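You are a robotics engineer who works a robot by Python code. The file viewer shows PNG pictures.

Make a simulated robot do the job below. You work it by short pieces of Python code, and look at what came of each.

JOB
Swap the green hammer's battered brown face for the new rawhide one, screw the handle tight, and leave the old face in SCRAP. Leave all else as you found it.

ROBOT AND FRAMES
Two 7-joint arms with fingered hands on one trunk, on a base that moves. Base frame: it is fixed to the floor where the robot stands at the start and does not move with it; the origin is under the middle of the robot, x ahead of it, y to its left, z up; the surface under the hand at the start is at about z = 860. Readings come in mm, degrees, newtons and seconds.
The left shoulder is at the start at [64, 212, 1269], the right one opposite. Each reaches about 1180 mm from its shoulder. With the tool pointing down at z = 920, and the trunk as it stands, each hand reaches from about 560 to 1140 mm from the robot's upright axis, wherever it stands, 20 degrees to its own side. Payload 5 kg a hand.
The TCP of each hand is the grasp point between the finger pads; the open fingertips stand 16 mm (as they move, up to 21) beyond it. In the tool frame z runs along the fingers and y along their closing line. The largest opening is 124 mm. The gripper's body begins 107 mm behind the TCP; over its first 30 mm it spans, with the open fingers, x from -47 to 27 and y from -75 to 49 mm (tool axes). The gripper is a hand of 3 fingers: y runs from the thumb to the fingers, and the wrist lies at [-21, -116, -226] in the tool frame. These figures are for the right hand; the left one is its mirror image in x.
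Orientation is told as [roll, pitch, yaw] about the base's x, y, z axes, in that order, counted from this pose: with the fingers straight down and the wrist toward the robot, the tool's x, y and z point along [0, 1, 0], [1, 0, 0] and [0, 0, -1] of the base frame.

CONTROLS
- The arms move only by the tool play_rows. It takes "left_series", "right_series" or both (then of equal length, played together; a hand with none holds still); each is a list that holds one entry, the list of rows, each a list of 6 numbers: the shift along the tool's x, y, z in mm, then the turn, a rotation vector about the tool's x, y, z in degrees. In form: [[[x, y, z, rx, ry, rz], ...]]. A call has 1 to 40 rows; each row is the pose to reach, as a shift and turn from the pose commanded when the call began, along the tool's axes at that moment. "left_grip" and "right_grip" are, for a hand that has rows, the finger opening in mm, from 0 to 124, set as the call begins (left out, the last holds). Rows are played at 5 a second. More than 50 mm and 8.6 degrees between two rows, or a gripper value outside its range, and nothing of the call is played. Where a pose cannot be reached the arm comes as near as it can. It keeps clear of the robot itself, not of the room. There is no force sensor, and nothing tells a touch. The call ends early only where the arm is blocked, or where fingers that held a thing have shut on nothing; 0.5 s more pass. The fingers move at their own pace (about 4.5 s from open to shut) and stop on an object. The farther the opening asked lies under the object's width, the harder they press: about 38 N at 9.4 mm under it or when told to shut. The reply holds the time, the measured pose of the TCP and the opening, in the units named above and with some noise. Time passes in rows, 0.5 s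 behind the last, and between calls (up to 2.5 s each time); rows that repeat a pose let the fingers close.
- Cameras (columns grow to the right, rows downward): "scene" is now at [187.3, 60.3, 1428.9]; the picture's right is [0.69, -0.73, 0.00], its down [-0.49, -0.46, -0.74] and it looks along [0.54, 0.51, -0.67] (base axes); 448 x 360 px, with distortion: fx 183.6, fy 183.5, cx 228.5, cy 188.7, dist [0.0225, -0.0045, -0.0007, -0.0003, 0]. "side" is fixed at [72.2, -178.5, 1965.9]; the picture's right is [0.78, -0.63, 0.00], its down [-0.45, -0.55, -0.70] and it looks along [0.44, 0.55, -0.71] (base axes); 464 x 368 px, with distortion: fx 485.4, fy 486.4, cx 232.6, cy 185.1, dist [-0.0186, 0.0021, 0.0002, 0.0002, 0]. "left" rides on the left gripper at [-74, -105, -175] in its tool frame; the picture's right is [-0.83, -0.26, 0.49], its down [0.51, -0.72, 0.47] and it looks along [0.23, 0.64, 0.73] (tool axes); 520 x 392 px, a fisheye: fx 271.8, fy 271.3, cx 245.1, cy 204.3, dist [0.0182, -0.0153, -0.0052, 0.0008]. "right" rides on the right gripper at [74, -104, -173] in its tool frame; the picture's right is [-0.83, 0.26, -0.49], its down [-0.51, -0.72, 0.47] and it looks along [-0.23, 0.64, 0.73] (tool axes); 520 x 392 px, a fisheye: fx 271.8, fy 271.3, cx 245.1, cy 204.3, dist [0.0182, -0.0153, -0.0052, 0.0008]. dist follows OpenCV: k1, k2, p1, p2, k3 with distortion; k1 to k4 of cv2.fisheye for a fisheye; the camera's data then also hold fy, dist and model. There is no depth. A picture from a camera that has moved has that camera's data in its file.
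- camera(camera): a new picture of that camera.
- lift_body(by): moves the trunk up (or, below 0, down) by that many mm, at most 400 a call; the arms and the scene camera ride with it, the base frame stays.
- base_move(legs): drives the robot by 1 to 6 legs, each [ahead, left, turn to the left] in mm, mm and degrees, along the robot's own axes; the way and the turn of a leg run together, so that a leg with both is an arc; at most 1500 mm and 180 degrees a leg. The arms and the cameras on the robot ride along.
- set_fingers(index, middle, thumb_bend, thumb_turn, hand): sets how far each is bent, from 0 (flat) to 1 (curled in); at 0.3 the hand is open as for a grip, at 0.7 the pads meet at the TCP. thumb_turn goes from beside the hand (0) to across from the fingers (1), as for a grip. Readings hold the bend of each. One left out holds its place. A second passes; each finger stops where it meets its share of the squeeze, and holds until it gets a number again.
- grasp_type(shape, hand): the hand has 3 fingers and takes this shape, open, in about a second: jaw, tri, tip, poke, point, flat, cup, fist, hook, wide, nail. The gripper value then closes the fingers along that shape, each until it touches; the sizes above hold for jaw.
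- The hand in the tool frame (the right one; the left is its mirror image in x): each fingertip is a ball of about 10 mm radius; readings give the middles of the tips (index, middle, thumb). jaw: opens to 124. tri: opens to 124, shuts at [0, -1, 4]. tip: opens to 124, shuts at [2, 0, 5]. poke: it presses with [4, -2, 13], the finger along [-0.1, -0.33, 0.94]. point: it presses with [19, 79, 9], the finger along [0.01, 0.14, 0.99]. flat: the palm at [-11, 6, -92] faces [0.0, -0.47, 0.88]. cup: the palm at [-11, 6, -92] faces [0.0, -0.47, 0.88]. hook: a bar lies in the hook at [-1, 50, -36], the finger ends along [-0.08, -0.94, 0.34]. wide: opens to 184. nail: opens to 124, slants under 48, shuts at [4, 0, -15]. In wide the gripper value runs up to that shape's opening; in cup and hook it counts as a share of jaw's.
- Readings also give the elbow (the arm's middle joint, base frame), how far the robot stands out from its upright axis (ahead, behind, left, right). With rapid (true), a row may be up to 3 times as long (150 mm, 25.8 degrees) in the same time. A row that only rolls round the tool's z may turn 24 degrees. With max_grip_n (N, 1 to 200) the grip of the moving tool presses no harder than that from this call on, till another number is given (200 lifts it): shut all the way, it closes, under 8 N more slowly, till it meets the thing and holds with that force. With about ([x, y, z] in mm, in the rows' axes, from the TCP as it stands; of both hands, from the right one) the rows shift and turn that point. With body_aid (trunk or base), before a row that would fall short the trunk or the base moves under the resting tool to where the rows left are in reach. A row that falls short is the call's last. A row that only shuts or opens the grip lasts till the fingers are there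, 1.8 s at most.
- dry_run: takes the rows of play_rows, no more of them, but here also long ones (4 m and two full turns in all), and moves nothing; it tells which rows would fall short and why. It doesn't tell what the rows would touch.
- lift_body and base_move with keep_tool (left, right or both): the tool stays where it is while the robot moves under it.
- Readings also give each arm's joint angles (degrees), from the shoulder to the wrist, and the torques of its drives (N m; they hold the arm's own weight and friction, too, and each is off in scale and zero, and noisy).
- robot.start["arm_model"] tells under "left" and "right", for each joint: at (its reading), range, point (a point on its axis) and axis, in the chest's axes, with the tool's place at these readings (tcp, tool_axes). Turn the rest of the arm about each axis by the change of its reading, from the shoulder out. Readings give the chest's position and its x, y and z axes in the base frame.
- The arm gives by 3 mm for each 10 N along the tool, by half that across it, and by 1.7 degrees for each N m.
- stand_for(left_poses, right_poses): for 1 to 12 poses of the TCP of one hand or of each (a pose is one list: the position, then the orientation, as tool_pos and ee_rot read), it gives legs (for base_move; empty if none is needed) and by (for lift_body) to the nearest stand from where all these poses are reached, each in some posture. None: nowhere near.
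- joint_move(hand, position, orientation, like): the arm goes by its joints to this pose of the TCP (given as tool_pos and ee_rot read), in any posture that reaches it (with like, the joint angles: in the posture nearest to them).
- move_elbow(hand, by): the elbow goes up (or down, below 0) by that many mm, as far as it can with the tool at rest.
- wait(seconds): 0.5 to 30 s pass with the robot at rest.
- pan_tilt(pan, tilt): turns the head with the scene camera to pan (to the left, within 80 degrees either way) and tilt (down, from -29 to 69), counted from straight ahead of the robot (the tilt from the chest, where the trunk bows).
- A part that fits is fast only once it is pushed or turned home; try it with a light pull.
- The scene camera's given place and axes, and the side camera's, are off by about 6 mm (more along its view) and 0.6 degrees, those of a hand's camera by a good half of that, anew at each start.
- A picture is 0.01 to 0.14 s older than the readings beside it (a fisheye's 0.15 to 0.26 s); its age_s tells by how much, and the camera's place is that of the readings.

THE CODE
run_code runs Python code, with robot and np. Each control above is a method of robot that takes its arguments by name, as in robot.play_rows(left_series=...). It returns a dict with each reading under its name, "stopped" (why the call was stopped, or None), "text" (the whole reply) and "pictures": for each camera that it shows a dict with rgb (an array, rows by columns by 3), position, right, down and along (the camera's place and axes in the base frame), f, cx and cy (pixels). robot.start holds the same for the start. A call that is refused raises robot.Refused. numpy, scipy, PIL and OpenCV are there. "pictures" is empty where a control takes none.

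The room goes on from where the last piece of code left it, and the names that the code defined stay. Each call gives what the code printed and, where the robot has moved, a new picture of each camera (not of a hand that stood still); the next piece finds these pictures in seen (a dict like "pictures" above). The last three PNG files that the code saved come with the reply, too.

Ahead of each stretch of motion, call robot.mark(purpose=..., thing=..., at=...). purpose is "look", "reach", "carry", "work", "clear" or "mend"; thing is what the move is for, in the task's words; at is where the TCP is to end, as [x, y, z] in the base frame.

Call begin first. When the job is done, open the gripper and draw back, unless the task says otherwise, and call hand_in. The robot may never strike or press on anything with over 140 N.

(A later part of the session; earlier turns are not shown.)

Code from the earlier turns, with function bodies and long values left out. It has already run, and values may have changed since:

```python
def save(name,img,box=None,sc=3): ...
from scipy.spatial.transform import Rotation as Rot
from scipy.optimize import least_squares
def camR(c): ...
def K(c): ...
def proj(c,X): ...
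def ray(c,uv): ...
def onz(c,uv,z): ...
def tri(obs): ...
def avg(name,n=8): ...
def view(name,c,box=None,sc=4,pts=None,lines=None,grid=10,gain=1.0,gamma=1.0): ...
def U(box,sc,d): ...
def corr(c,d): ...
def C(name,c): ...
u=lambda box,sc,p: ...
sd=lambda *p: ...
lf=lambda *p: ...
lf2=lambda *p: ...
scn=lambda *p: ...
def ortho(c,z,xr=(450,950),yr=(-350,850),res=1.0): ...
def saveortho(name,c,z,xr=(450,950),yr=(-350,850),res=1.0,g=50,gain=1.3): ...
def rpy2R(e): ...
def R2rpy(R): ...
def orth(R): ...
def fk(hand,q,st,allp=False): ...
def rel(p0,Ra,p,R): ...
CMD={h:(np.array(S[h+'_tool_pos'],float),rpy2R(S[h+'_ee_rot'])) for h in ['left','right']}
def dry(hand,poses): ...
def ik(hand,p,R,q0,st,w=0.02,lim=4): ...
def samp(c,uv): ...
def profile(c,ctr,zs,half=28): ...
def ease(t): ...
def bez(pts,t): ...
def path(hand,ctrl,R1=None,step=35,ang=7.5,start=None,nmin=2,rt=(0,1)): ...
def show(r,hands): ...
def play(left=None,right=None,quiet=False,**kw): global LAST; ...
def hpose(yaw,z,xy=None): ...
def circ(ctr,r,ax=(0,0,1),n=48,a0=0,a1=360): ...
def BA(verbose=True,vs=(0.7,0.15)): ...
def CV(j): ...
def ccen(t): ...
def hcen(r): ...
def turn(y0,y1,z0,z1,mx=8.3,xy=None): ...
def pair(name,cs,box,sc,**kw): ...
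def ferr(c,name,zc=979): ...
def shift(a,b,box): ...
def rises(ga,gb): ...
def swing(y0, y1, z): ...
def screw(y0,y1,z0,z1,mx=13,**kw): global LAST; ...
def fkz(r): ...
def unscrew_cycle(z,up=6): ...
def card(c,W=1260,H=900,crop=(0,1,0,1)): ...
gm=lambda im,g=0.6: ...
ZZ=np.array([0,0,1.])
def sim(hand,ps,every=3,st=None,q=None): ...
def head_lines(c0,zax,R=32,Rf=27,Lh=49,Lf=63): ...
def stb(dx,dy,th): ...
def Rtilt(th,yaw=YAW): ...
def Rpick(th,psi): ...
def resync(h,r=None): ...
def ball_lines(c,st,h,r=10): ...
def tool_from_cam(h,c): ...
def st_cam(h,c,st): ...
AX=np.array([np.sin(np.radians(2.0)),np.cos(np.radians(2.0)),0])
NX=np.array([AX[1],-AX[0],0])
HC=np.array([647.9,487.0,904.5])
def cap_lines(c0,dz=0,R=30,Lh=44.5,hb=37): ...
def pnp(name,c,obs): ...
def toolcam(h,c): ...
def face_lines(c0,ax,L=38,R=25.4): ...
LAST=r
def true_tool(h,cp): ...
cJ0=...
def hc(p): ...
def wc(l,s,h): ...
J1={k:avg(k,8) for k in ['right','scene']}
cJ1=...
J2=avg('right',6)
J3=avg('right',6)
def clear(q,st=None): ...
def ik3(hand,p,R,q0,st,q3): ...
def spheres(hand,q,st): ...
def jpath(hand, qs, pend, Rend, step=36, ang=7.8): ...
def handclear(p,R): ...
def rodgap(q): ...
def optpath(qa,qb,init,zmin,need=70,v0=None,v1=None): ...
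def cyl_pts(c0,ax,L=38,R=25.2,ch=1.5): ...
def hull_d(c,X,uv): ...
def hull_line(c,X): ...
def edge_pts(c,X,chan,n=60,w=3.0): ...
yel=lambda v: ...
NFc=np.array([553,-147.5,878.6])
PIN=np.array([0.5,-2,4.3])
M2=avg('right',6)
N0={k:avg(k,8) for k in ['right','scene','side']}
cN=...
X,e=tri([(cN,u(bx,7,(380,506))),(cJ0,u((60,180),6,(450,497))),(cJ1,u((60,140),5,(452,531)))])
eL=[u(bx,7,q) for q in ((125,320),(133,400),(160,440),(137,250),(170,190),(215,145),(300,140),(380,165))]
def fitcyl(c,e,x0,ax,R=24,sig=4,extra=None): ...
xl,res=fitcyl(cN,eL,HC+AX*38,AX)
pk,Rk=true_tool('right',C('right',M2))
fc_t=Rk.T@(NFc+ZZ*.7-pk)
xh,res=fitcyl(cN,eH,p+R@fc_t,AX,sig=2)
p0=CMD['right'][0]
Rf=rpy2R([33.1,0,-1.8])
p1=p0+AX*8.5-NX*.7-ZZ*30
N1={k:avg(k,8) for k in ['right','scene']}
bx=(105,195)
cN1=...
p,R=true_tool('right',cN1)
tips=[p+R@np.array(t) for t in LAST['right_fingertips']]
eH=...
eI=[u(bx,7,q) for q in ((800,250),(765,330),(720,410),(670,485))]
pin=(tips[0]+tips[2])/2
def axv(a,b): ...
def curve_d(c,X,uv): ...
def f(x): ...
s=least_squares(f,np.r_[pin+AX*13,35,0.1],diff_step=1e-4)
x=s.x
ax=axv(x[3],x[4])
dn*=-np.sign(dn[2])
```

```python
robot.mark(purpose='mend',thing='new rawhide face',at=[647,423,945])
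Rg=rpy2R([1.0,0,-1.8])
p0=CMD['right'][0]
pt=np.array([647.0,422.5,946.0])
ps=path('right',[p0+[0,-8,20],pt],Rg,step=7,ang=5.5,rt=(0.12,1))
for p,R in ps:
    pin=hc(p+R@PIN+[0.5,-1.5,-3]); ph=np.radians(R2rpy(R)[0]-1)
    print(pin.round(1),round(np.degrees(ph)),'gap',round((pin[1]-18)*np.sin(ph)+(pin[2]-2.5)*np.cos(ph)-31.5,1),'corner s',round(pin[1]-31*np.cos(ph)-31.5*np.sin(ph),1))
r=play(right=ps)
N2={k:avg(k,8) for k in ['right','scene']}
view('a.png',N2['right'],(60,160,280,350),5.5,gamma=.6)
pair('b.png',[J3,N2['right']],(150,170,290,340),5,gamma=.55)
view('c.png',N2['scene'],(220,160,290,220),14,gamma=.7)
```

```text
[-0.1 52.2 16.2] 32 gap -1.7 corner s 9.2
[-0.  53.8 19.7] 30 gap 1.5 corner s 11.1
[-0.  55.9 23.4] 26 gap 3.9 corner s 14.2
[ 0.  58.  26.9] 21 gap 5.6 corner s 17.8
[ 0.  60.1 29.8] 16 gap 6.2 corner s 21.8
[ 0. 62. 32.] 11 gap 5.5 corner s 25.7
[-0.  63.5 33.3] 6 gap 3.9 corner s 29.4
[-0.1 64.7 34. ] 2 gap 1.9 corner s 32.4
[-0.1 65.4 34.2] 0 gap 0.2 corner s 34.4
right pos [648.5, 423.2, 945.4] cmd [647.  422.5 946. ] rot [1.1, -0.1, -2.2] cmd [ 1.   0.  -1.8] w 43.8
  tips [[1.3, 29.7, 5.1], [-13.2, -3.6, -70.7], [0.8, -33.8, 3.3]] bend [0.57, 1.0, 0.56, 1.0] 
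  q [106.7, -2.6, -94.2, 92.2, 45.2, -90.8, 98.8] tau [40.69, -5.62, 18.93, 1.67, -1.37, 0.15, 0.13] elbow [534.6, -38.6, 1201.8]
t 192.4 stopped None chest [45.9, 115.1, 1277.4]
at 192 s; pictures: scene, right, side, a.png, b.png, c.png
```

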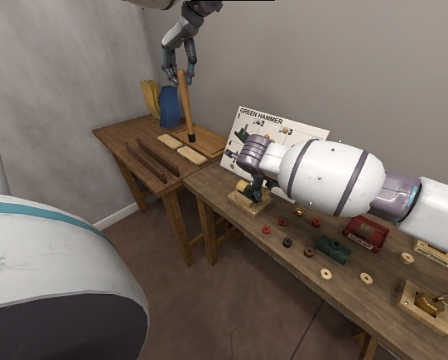

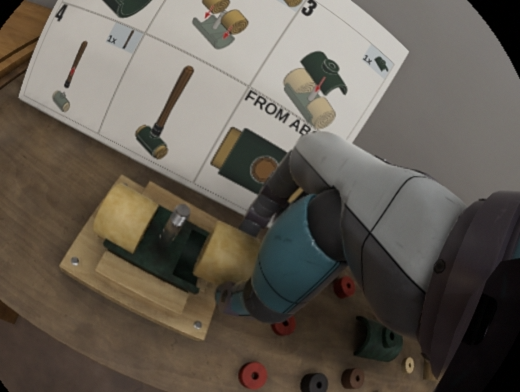

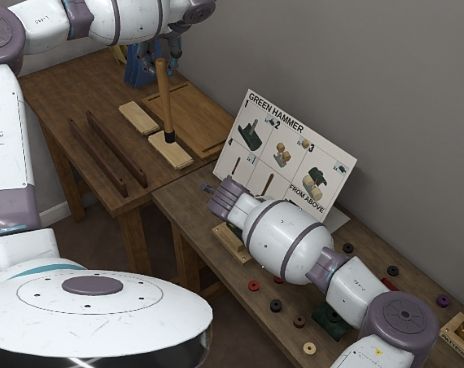

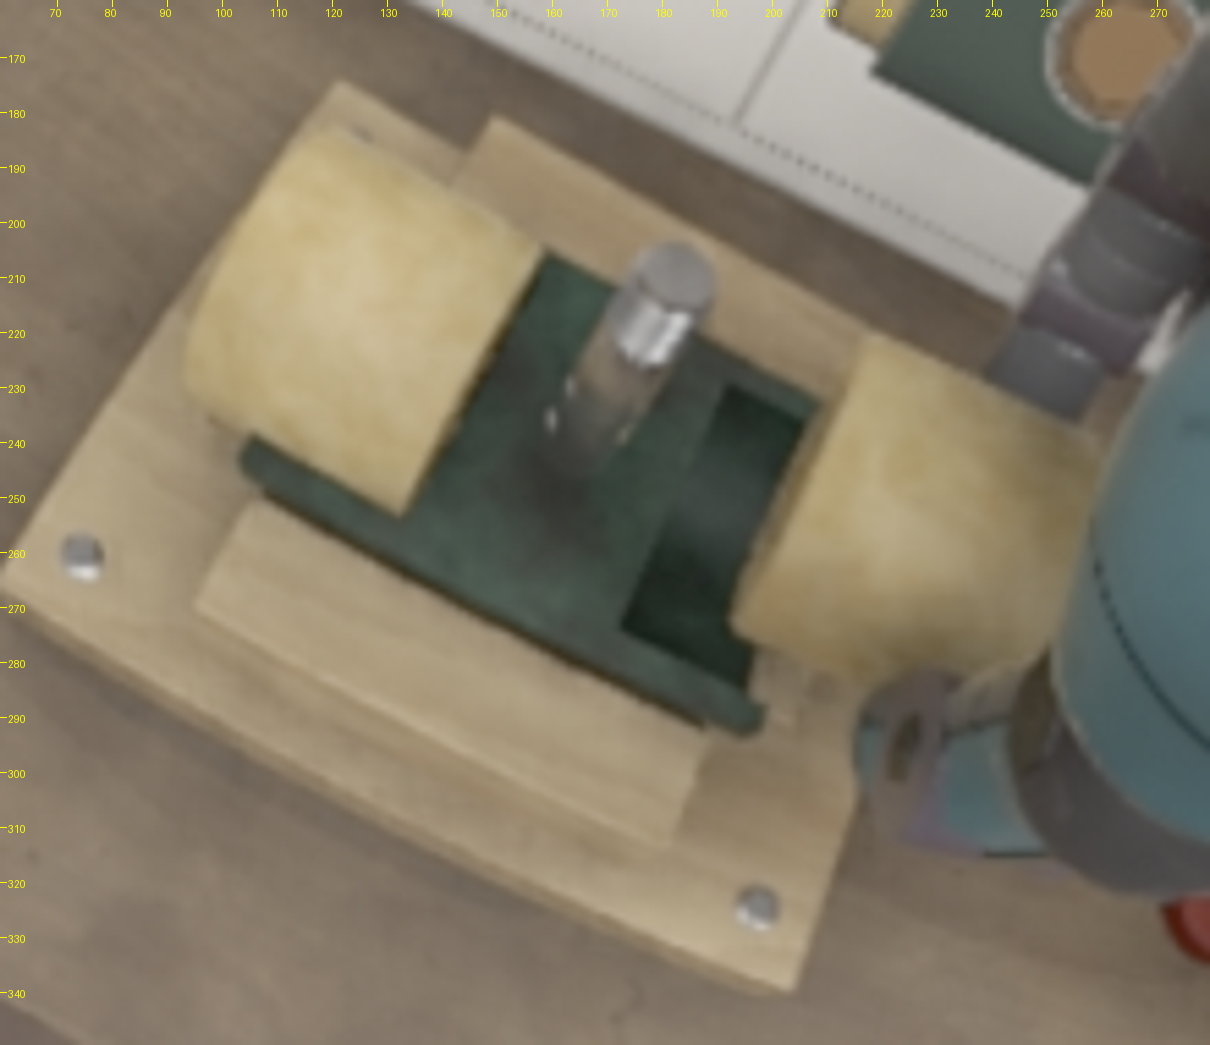

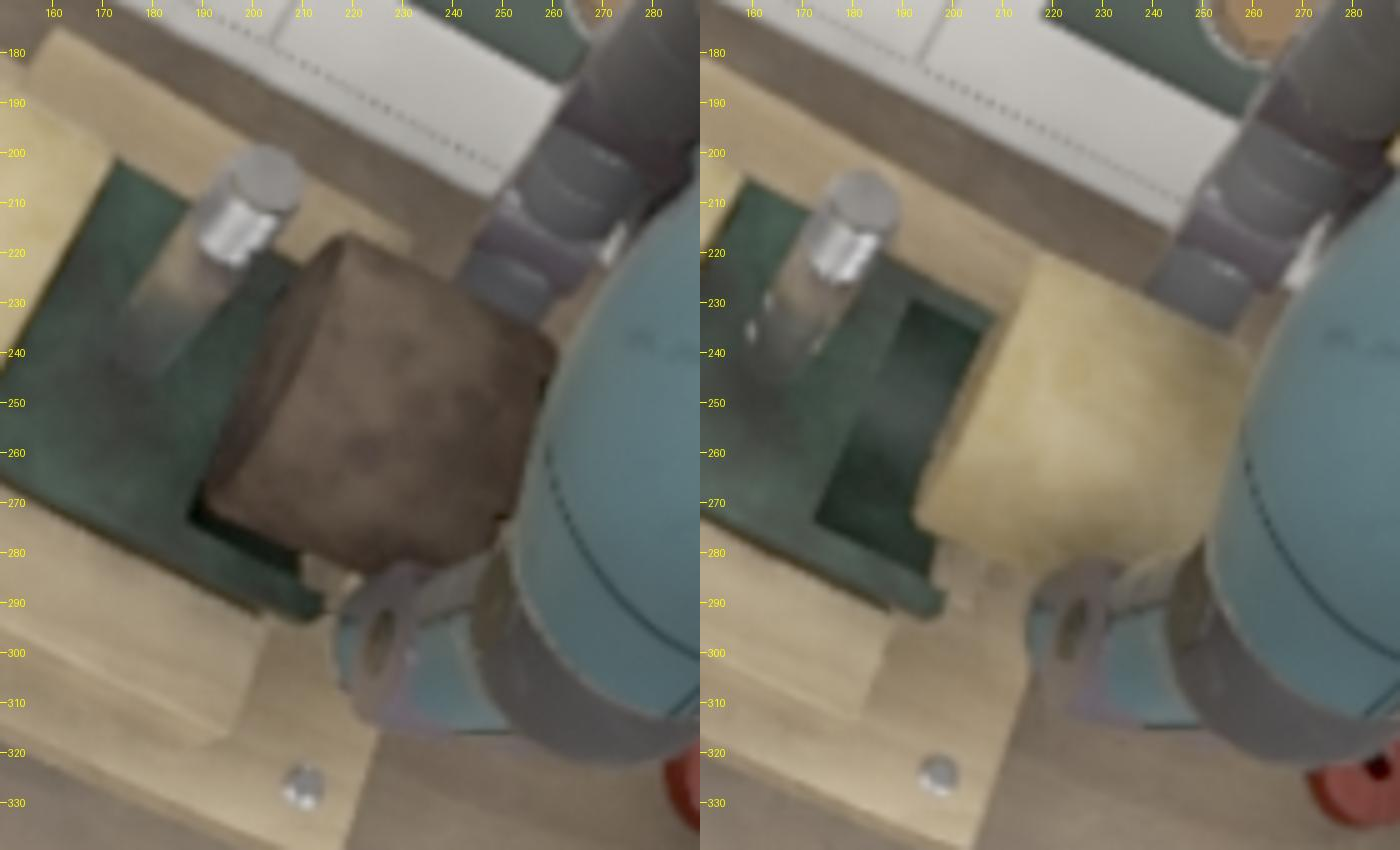

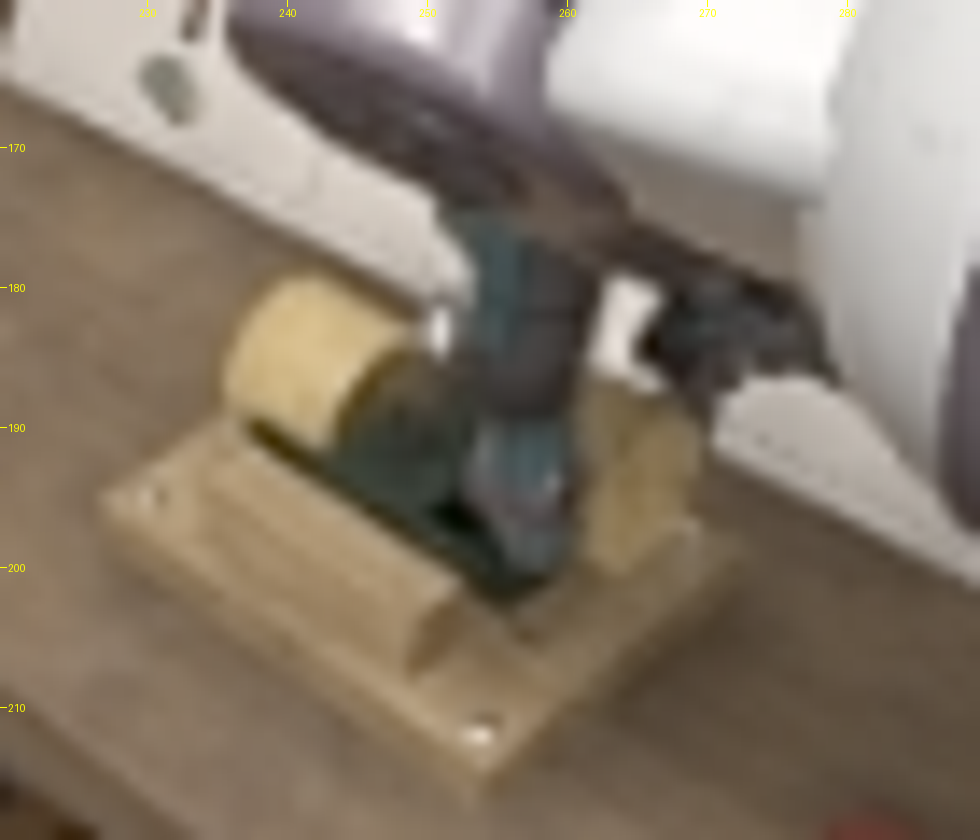

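```python
def fit_in_tool(c,eH,eI,tips,R=25,a0=5):
    tc=toolcam('right',c); pin=(np.array(tips[0])+np.array(tips[2]))/2+[2.8,0,0]
    def axt(a,b): a,b=np.radians([a,b]); return np.array([np.cos(a)*np.cos(b),np.sin(b),np.sin(a)*np.cos(b)])
    def f(x):
        ax=axt(x[3],x[4]); d=x[:3]-pin
        r_=[hull_d(tc,cyl_pts(x[:3],ax,R=R,ch=1),eH)/.4,[d[1]/.5]]
        if len(eI): r_.append(curve_d(tc,circ(x[:3]+ax*18.7,R-.4,ax,n=2000),eI)/.4)
        return np.concatenate(r_)
    s=least_squares(f,np.r_[pin+[13,0,6],a0,0.1],diff_step=1e-3); x=s.x; ax=axt(x[3],x[4])
    print('centre',x[:3],'tilt/yaw',x[3:],'rms',np.sqrt(np.mean(s.fun**2))*.4,'pinch',(pin-x[:3])@ax,(pin-x[:3])@np.array([ax[2],0,-ax[0]]))
    return x[:3],ax,tc
b5=(150,170)
co,axo,tc=fit_in_tool(J3,[u(b5,5,q) for q in ((202,480),(215,515),(270,540),(225,400),(255,330),(310,250),(350,231),(420,263),(500,307),(555,345))],[u(b5,5,q) for q in ((335,300),(300,370),(255,450))],[[1.8,28.8,4.8],0,[-1,-35.2,4]])
view('a.png',tc,(170,200,280,310),8,gamma=.55,lines=face_lines(co,axo,R=25))
bx=(60,160)
cn,axn,tc=fit_in_tool(N2['right'],[u(bx,5.5,q) for q in ((729,620),(745,641),(800,668),(748,555),(775,495),(820,405),(872,334),(930,358),(1000,393),(1095,440))],[u(bx,5.5,q) for q in ((840,420),(805,495),(765,570))],LAST['right_fingertips'])
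view('b.png',tc,(170,200,280,310),8,gamma=.55,lines=face_lines(cn,axn,R=25))
cN2=pnp('right',N2['right'],U(bx,5.5,dict(sNL=(83,556),sNR=(757,906),pNR=(794,993),pFL=(339,78),kNL=(193,606),kNR=(669,848),kFL=(493,113))))
p,R=true_tool('right',cN2); print('tcp',hc(p),R2rpy(R),'cmd-true',CMD['right'][0]-p)
print('face',hc(p+R@(cn-[2.8,0,0])),'pocket corners',[hc(onz(cN2,u(bx,5.5,q),z)) for z in (904.5,907) for q in ((620,628),(727,383))])
cJ2=pnp('right',J2,U(b5,5,dict(sNR=(335,773),kNR=(263,722),kFR=(450,198))))
p2,R2=true_tool('right',cJ2); print('old face seated',hc(p2+R2@(co-[2.8,0,0])),'tcp',hc(p2))
```

```text
centre [18.6  -2.97  4.31] tilt/yaw [ 1.24 -1.76] rms 0.39397527227912954 pinch -15.379021864926997 -0.42190700130831577
centre [14.79 -2.04 11.  ] tilt/yaw [7.23 0.74] rms 0.22409929311036733 pinch -11.70237349851649 5.3659301373672355
pnp [-0.37 -0.55 -0.04 -0.23  0.06  0.11] rms 0.37234423701016794
tcp [ 0.7  61.92 41.32] [ 1.16  0.05 -2.47] cmd-true [ 0.56 -2.59  0.18]
face [-1.24 49.7  30.57] pocket corners [array([-23.52,  19.59,   0.  ]), array([25.13, 19.15,  0.  ]), array([-24.45,  19.28,   2.5 ]), array([23.65, 18.84,  2.5 ])]
pnp [ 1.64 -0.69  0.19 -0.2  -0.02  0.01] rms 0.41217484804200855
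old face seated [-1.25 37.87  5.46] tcp [ 1.67 53.67  9.8 ]
at 192 s; pictures: a.png, b.png
```

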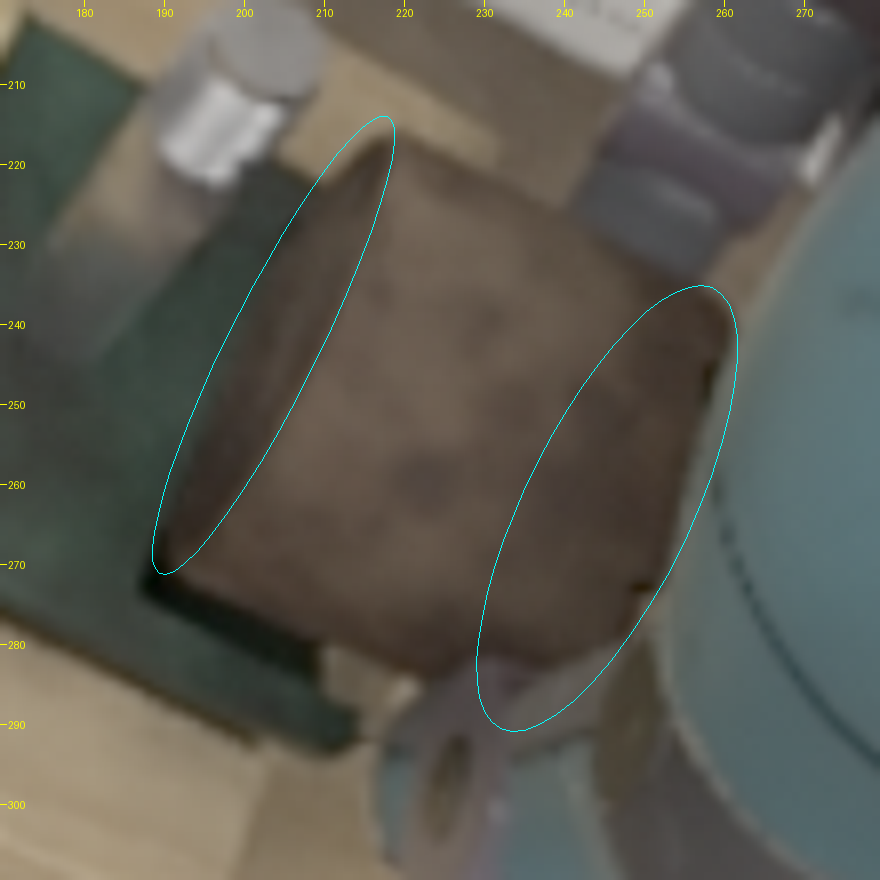

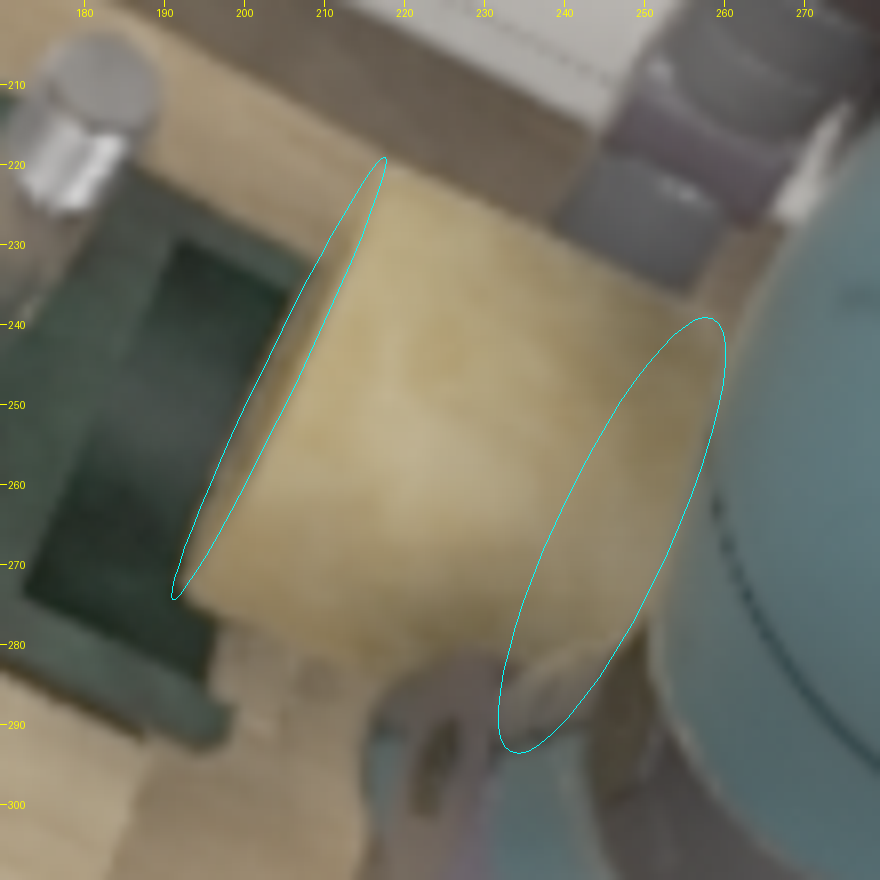

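```python
robot.mark(purpose='carry',thing='new rawhide face',at=[648,430,916])
Rg=rpy2R([6.5,0,-1.5]); p0=CMD['right'][0]
p1=p0+AX*5.5+NX*.7-ZZ*19
r=play(right=path('right',[p0-ZZ*8+AX*2,p1],Rg,step=6))
N3={k:avg(k,8) for k in ['right','scene']}
view('a.png',N3['right'],(60,150,280,350),5.5,gamma=.6)
view('c.png',N3['scene'],(220,160,290,220),14,gamma=.7)
```

```text
right pos [648.4, 429.6, 924.9] cmd [647.9 428.  927. ] rot [6.6, 0.1, -1.8] cmd [ 6.5  0.  -1.5] w 43.8
  tips [[1.3, 29.7, 5.1], [-13.2, -3.6, -70.7], [0.8, -33.8, 3.3]] bend [0.57, 1.0, 0.56, 1.0] 
  q [103.9, -0.7, -94.1, 93.5, 41.7, -86.3, 101.3] tau [41.55, -5.96, 20.56, 3.19, -1.6, 0.13, 0.0] elbow [534.1, -56.7, 1179.3]
t 193.8 stopped None chest [45.7, 114.8, 1277.4]
at 194 s; pictures: scene, right, side, a.png, c.png
```

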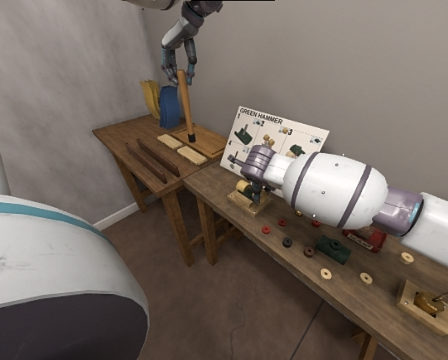

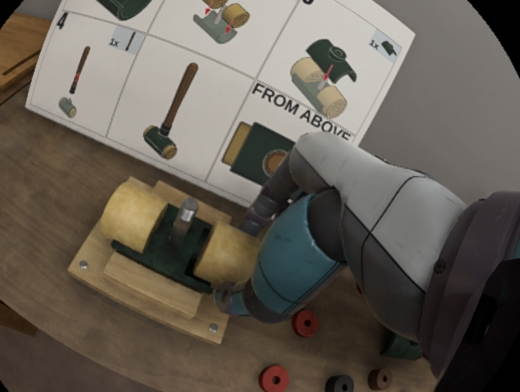

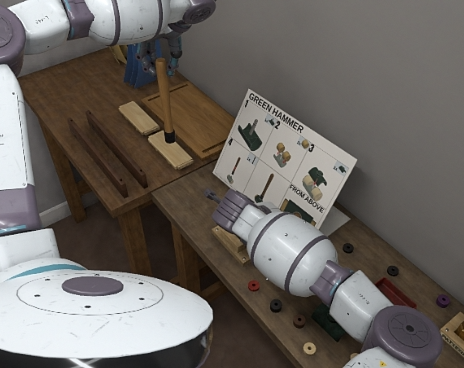

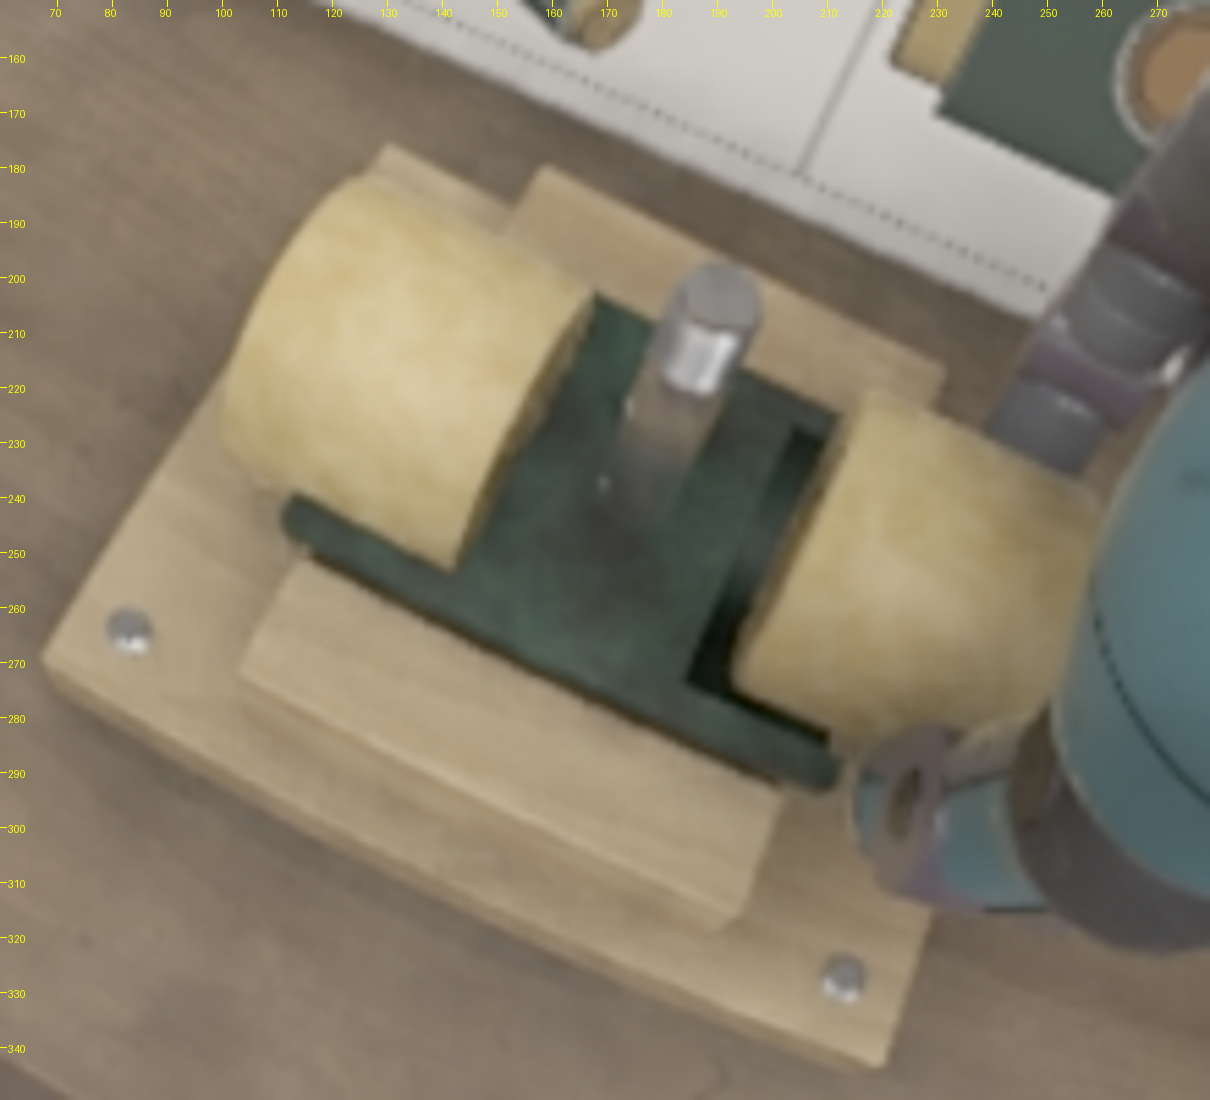

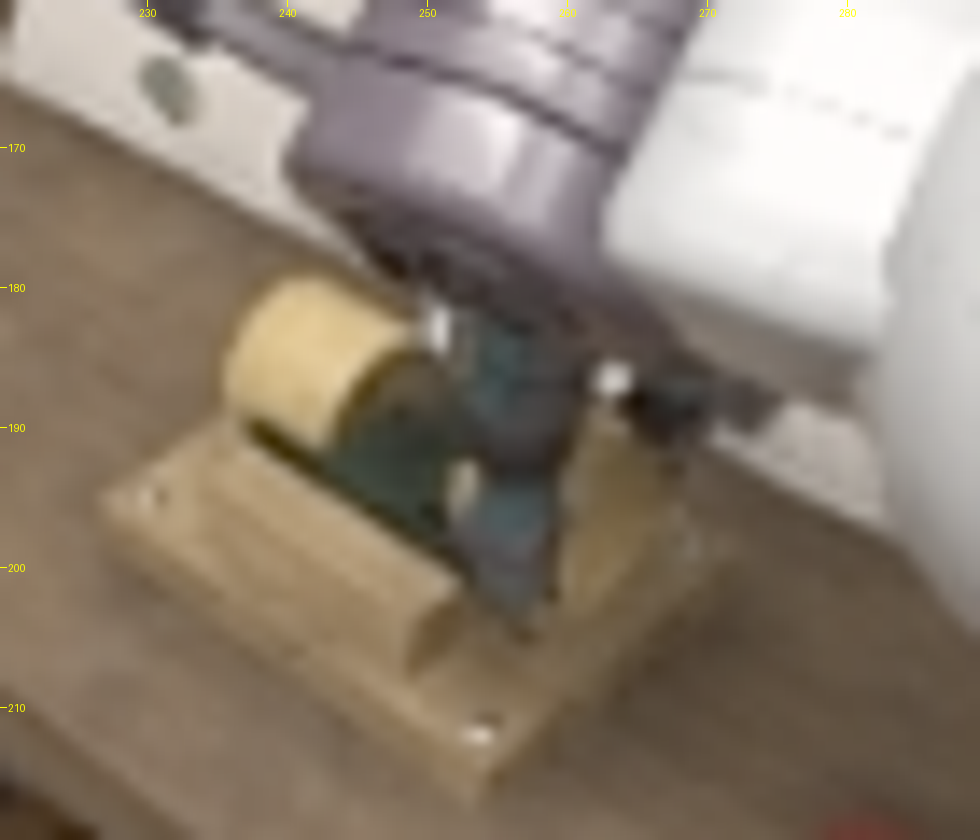

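```python
bx=(60,150)
cN3=pnp('right',N3['right'],U(bx,5.5,dict(sNL=(130,631),sNR=(844,978),pNR=(884,1067),pNL=(39,656),pFL=(388,142),kNL=(237,671),kNR=(739,915),kFL=(545,163),kFR=(947,368))))
p,R=true_tool('right',cN3); print('tcp',hc(p),R2rpy(R),'cmd-true',CMD['right'][0]-p)
print('face',hc(p+R@(cn-[2.8,0,0])),'axis',R@axn,'pocket corners',[hc(onz(cN3,u(bx,5.5,q),z)) for z in (906,) for q in ((684,680),(795,426))])
print('tips',[hc(p+R@np.array(t)) for t in LAST['right_fingertips']])
X,e=tri([(cN3,u(bx,5.5,(684,680))),(cN2,u((60,160),5.5,(620,628))),(cN1,u((105,195),7,(631,643))),(cN,u((105,215),7,(621,575)))]); print(hc(X),e)
```

```text
pnp [ 1.57 -0.55 -2.23 -0.2   0.14 -0.07] rms 0.4225241931419646
tcp [ 1.91 56.91 23.75] [ 6.33  0.25 -1.88] cmd-true [ 0.07 -2.09 -1.25]
face [-0.2  43.79 14.15] axis [ 0.05  1.   -0.02] pocket corners [array([-23.61,  19.18,   1.5 ]), array([24.67, 19.13,  1.5 ])]
tips [array([31.58, 54.99, 18.7 ]), array([-1.35, 77.83, 92.58]), array([-31.91,  55.82,  20.7 ])]
[-24.64  19.1    3.57] [array([-0. ,  0.3]), array([ 0. , -0.2]), array([0.1, 0. ]), array([-0.1, -0.1])]
at 194 s; pictures: none, as the robot has not moved
```

```python
p0=CMD['right'][0]
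r=play(right=[(p0+AX*a-ZZ*b-NX*.3,Rg) for a,b in ((.5,2),(1.2,5),(2,8),(2.6,10),(3,11))])
N4={k:avg(k,8) for k in ['right','scene']}
view('a.png',N4['right'],(60,150,280,350),5.5,gamma=.6)
```

```text
right pos [646.0, 432.6, 919.5] cmd [647.7 431.  916. ] rot [6.6, -0.1, -1.7] cmd [ 6.5  0.  -1.5] w 43.4
  tips [[0.5, 29.3, 4.5], [-13.2, -3.6, -70.7], [0.0, -33.5, 3.1]] bend [0.57, 1.0, 0.56, 1.0] 
  q [103.3, -1.0, -94.4, 93.1, 41.0, -85.9, 101.3] tau [38.36, -4.32, 17.06, 0.07, -1.6, 0.14, 0.13] elbow [530.5, -52.1, 1173.0]
t 195.0 stopped None chest [44.6, 114.2, 1278.1]
at 195 s; pictures: scene, right, side, a.png
```

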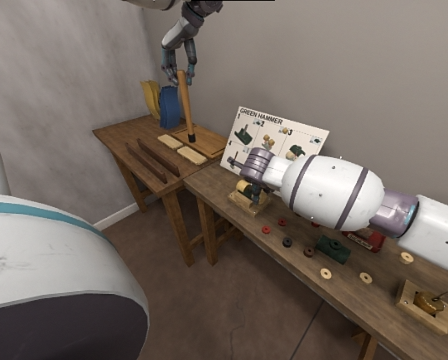

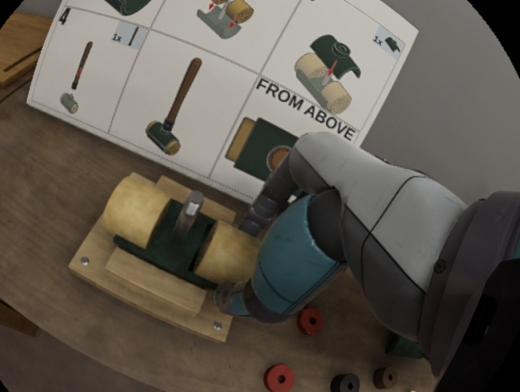

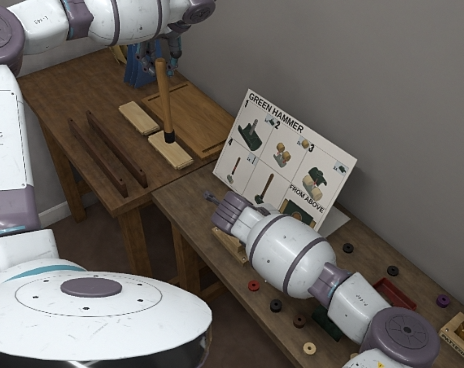

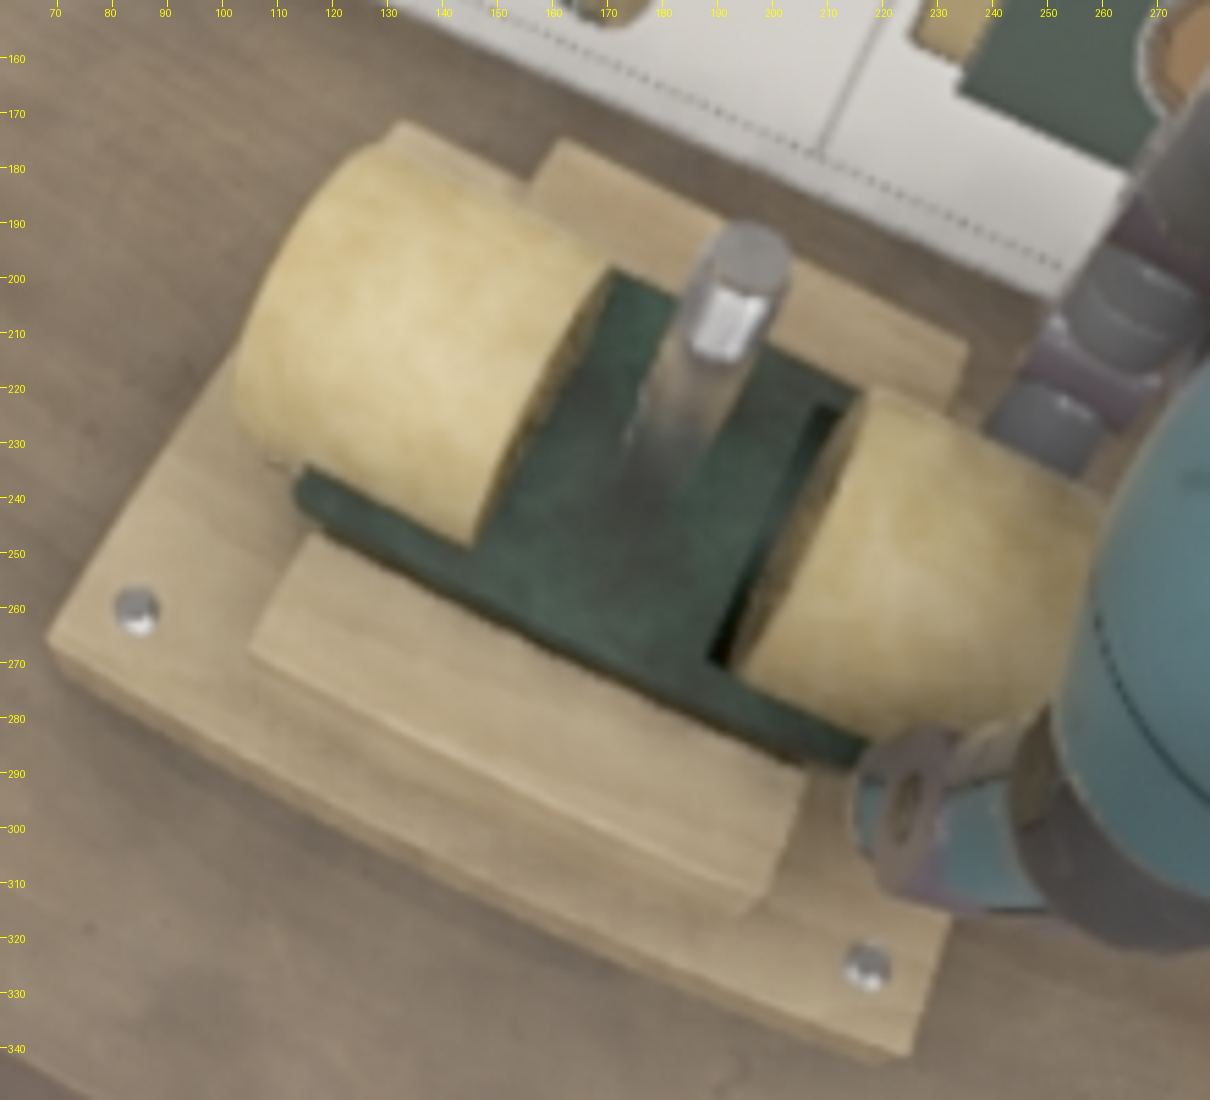

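```python
cN4=pnp('right',N4['right'],U(bx,5.5,dict(sNL=(137,610),sNR=(868,966),pNR=(910,1056),pNL=(44,636),pFL=(402,118),kNL=(246,648),kNR=(764,896),kFL=(563,137),kFR=(971,346))))
p,R=true_tool('right',cN4); print('tcp',hc(p),R2rpy(R),'cmd-true',CMD['right'][0]-p)
print('face',hc(p+R@(cn-[2.8,0,0])),'pocket corners',[hc(onz(cN4,u(bx,5.5,q),z)) for z in (908,) for q in ((705,660),(817,404))],'stud',hc(onz(cN4,u(bx,5.5,(751,256)),960.6)),'before',hc(onz(cN3,u(bx,5.5,(722,295)),960.6)))
print('tips',[hc(p+R@np.array(t)) for t in LAST['right_fingertips']])
eL=[u(bx,5.5,q) for q in ((233,390),(245,430),(290,458),(240,330),(275,250),(320,185),(365,152),(440,170),(520,208),(595,255))]
eLi=[u(bx,5.5,q) for q in ((560,330),(520,405),(485,490))]
def f(x): return np.r_[hull_d(cN4,cyl_pts(x,AX,R=25,ch=1),eL)/.4,curve_d(cN4,circ(x-AX*18.7,24.6,AX,n=2000),eLi)/.4,hc(x)[0]/1.5]
s=least_squares(f,wc(0,-38,3),diff_step=1e-5); print('left face',hc(s.x),s.fun*.4)
fcw=p+R@(cn-[2.8,0,0])
view('a.png',cN4,(90,165,280,320),6.5,gamma=.55,lines=face_lines(s.x,AX,R=25)+face_lines(fcw,R@axn,R=25))
view('b.png',cN4,(90,165,280,320),6.5,gamma=.55,lines=face_lines(s.x-AX*79,AX,R=25))
pair('c.png',[J1['scene'],N4['scene']],(225,170,280,220),13,gamma=.7)
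```

```text
pnp [ 1.41 -0.83 -0.68 -0.1   0.11 -0.07] rms 0.3942439340477741
tcp [-0.13 55.67 16.83] [ 6.44 -0.06 -1.81] cmd-true [ 1.87 -0.39 -5.33]
face [-2.2  42.53  7.25] pocket corners [array([-24.95,  18.93,   3.5 ]), array([22.75, 18.99,  3.5 ])] stud [ 3.23  0.2  56.1 ] before [ 3.18  0.26 56.1 ]
tips [array([29.17, 54.57, 12.45]), array([-3.74, 76.72, 85.6 ]), array([-33.63,  55.43,  13.71])]
left face [ -1.96 -37.82   6.8 ] [ 0.01 -1.61 -1.45  1.49  1.66  1.29 -0.22 -0.85 -0.29 -1.6   0.84  0.83  1.32 -0.52]
at 195 s; pictures: a.png, b.png, c.png
```

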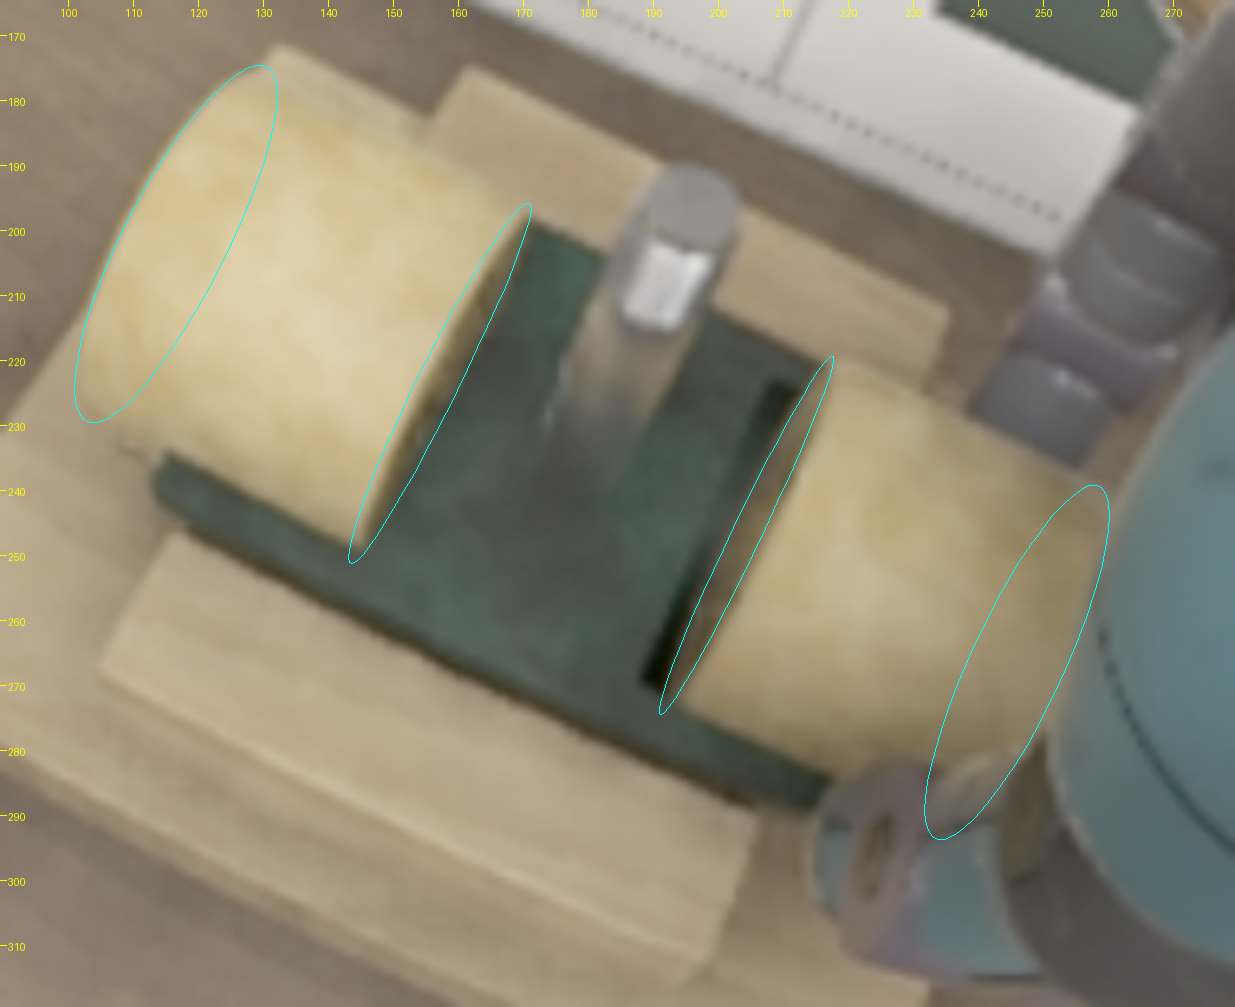

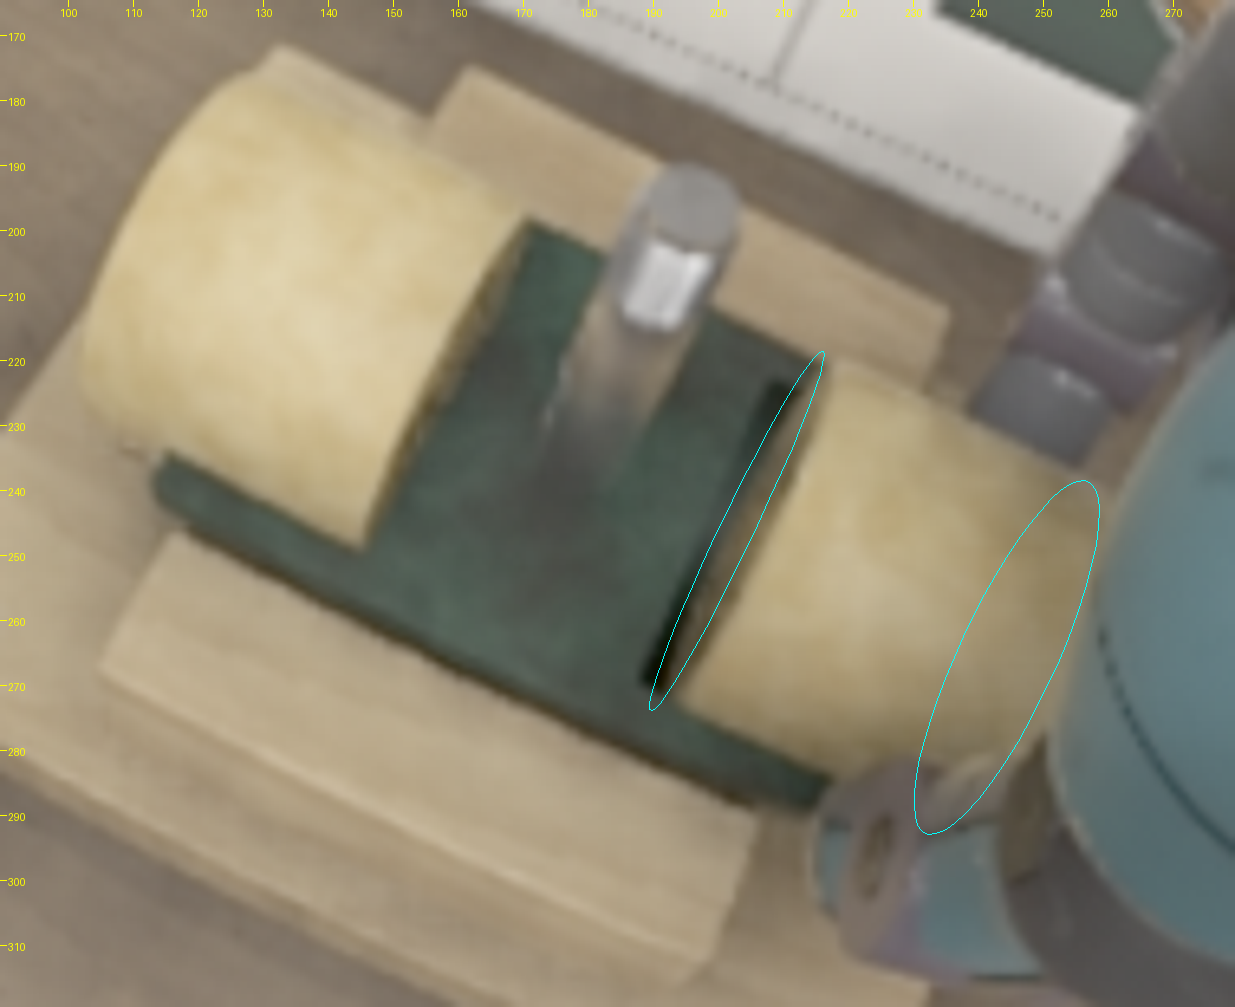

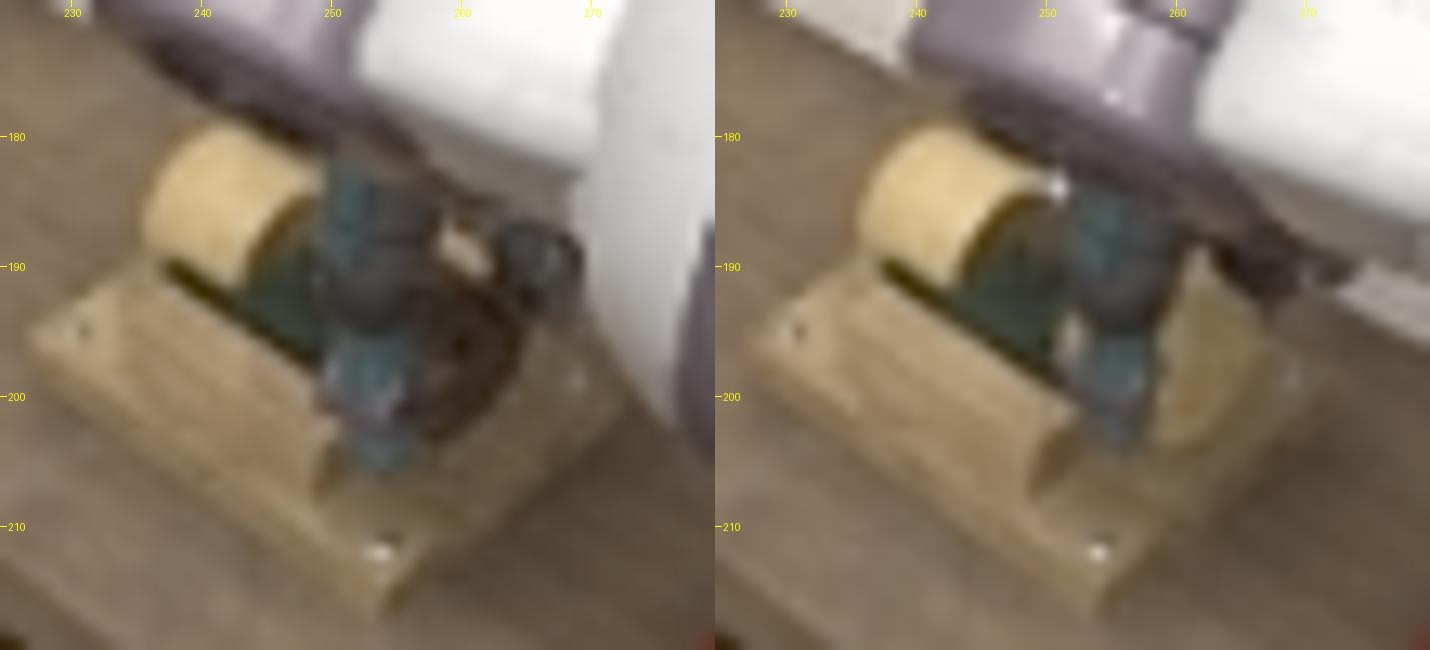

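```python
robot.mark(purpose='work',thing='new rawhide face (push home)',at=[646,437,920])
p0=CMD['right'][0]
r=play(right=[(p0+AX*a+ZZ*b-NX*1.3,Rg) for a,b in ((0,3),(1,4.5),(3,4.7),(5,4.7),(6.8,4.5),(7,3.5))])
N5={k:avg(k,8) for k in ['right','scene']}
view('a.png',N5['right'],(60,150,280,350),5.5,gamma=.6)
```

```text
right pos [647.9, 437.4, 919.7] cmd [646.6 438.  919.5] rot [6.3, 0.3, -1.8] cmd [ 6.5  0.  -1.5] w 42.8
  tips [[0.5, 29.3, 4.5], [-13.2, -3.6, -70.7], [-2.4, -34.5, 3.1]] bend [0.57, 1.0, 0.57, 1.0] 
  q [100.8, -1.6, -91.5, 92.3, 39.0, -88.0, 98.8] tau [39.76, -9.49, 19.81, 3.71, -1.74, 1.67, 0.44] elbow [527.7, -49.0, 1156.9]
t 196.7 stopped None chest [44.9, 113.7, 1277.0]
at 197 s; pictures: scene, right, side, a.png
```

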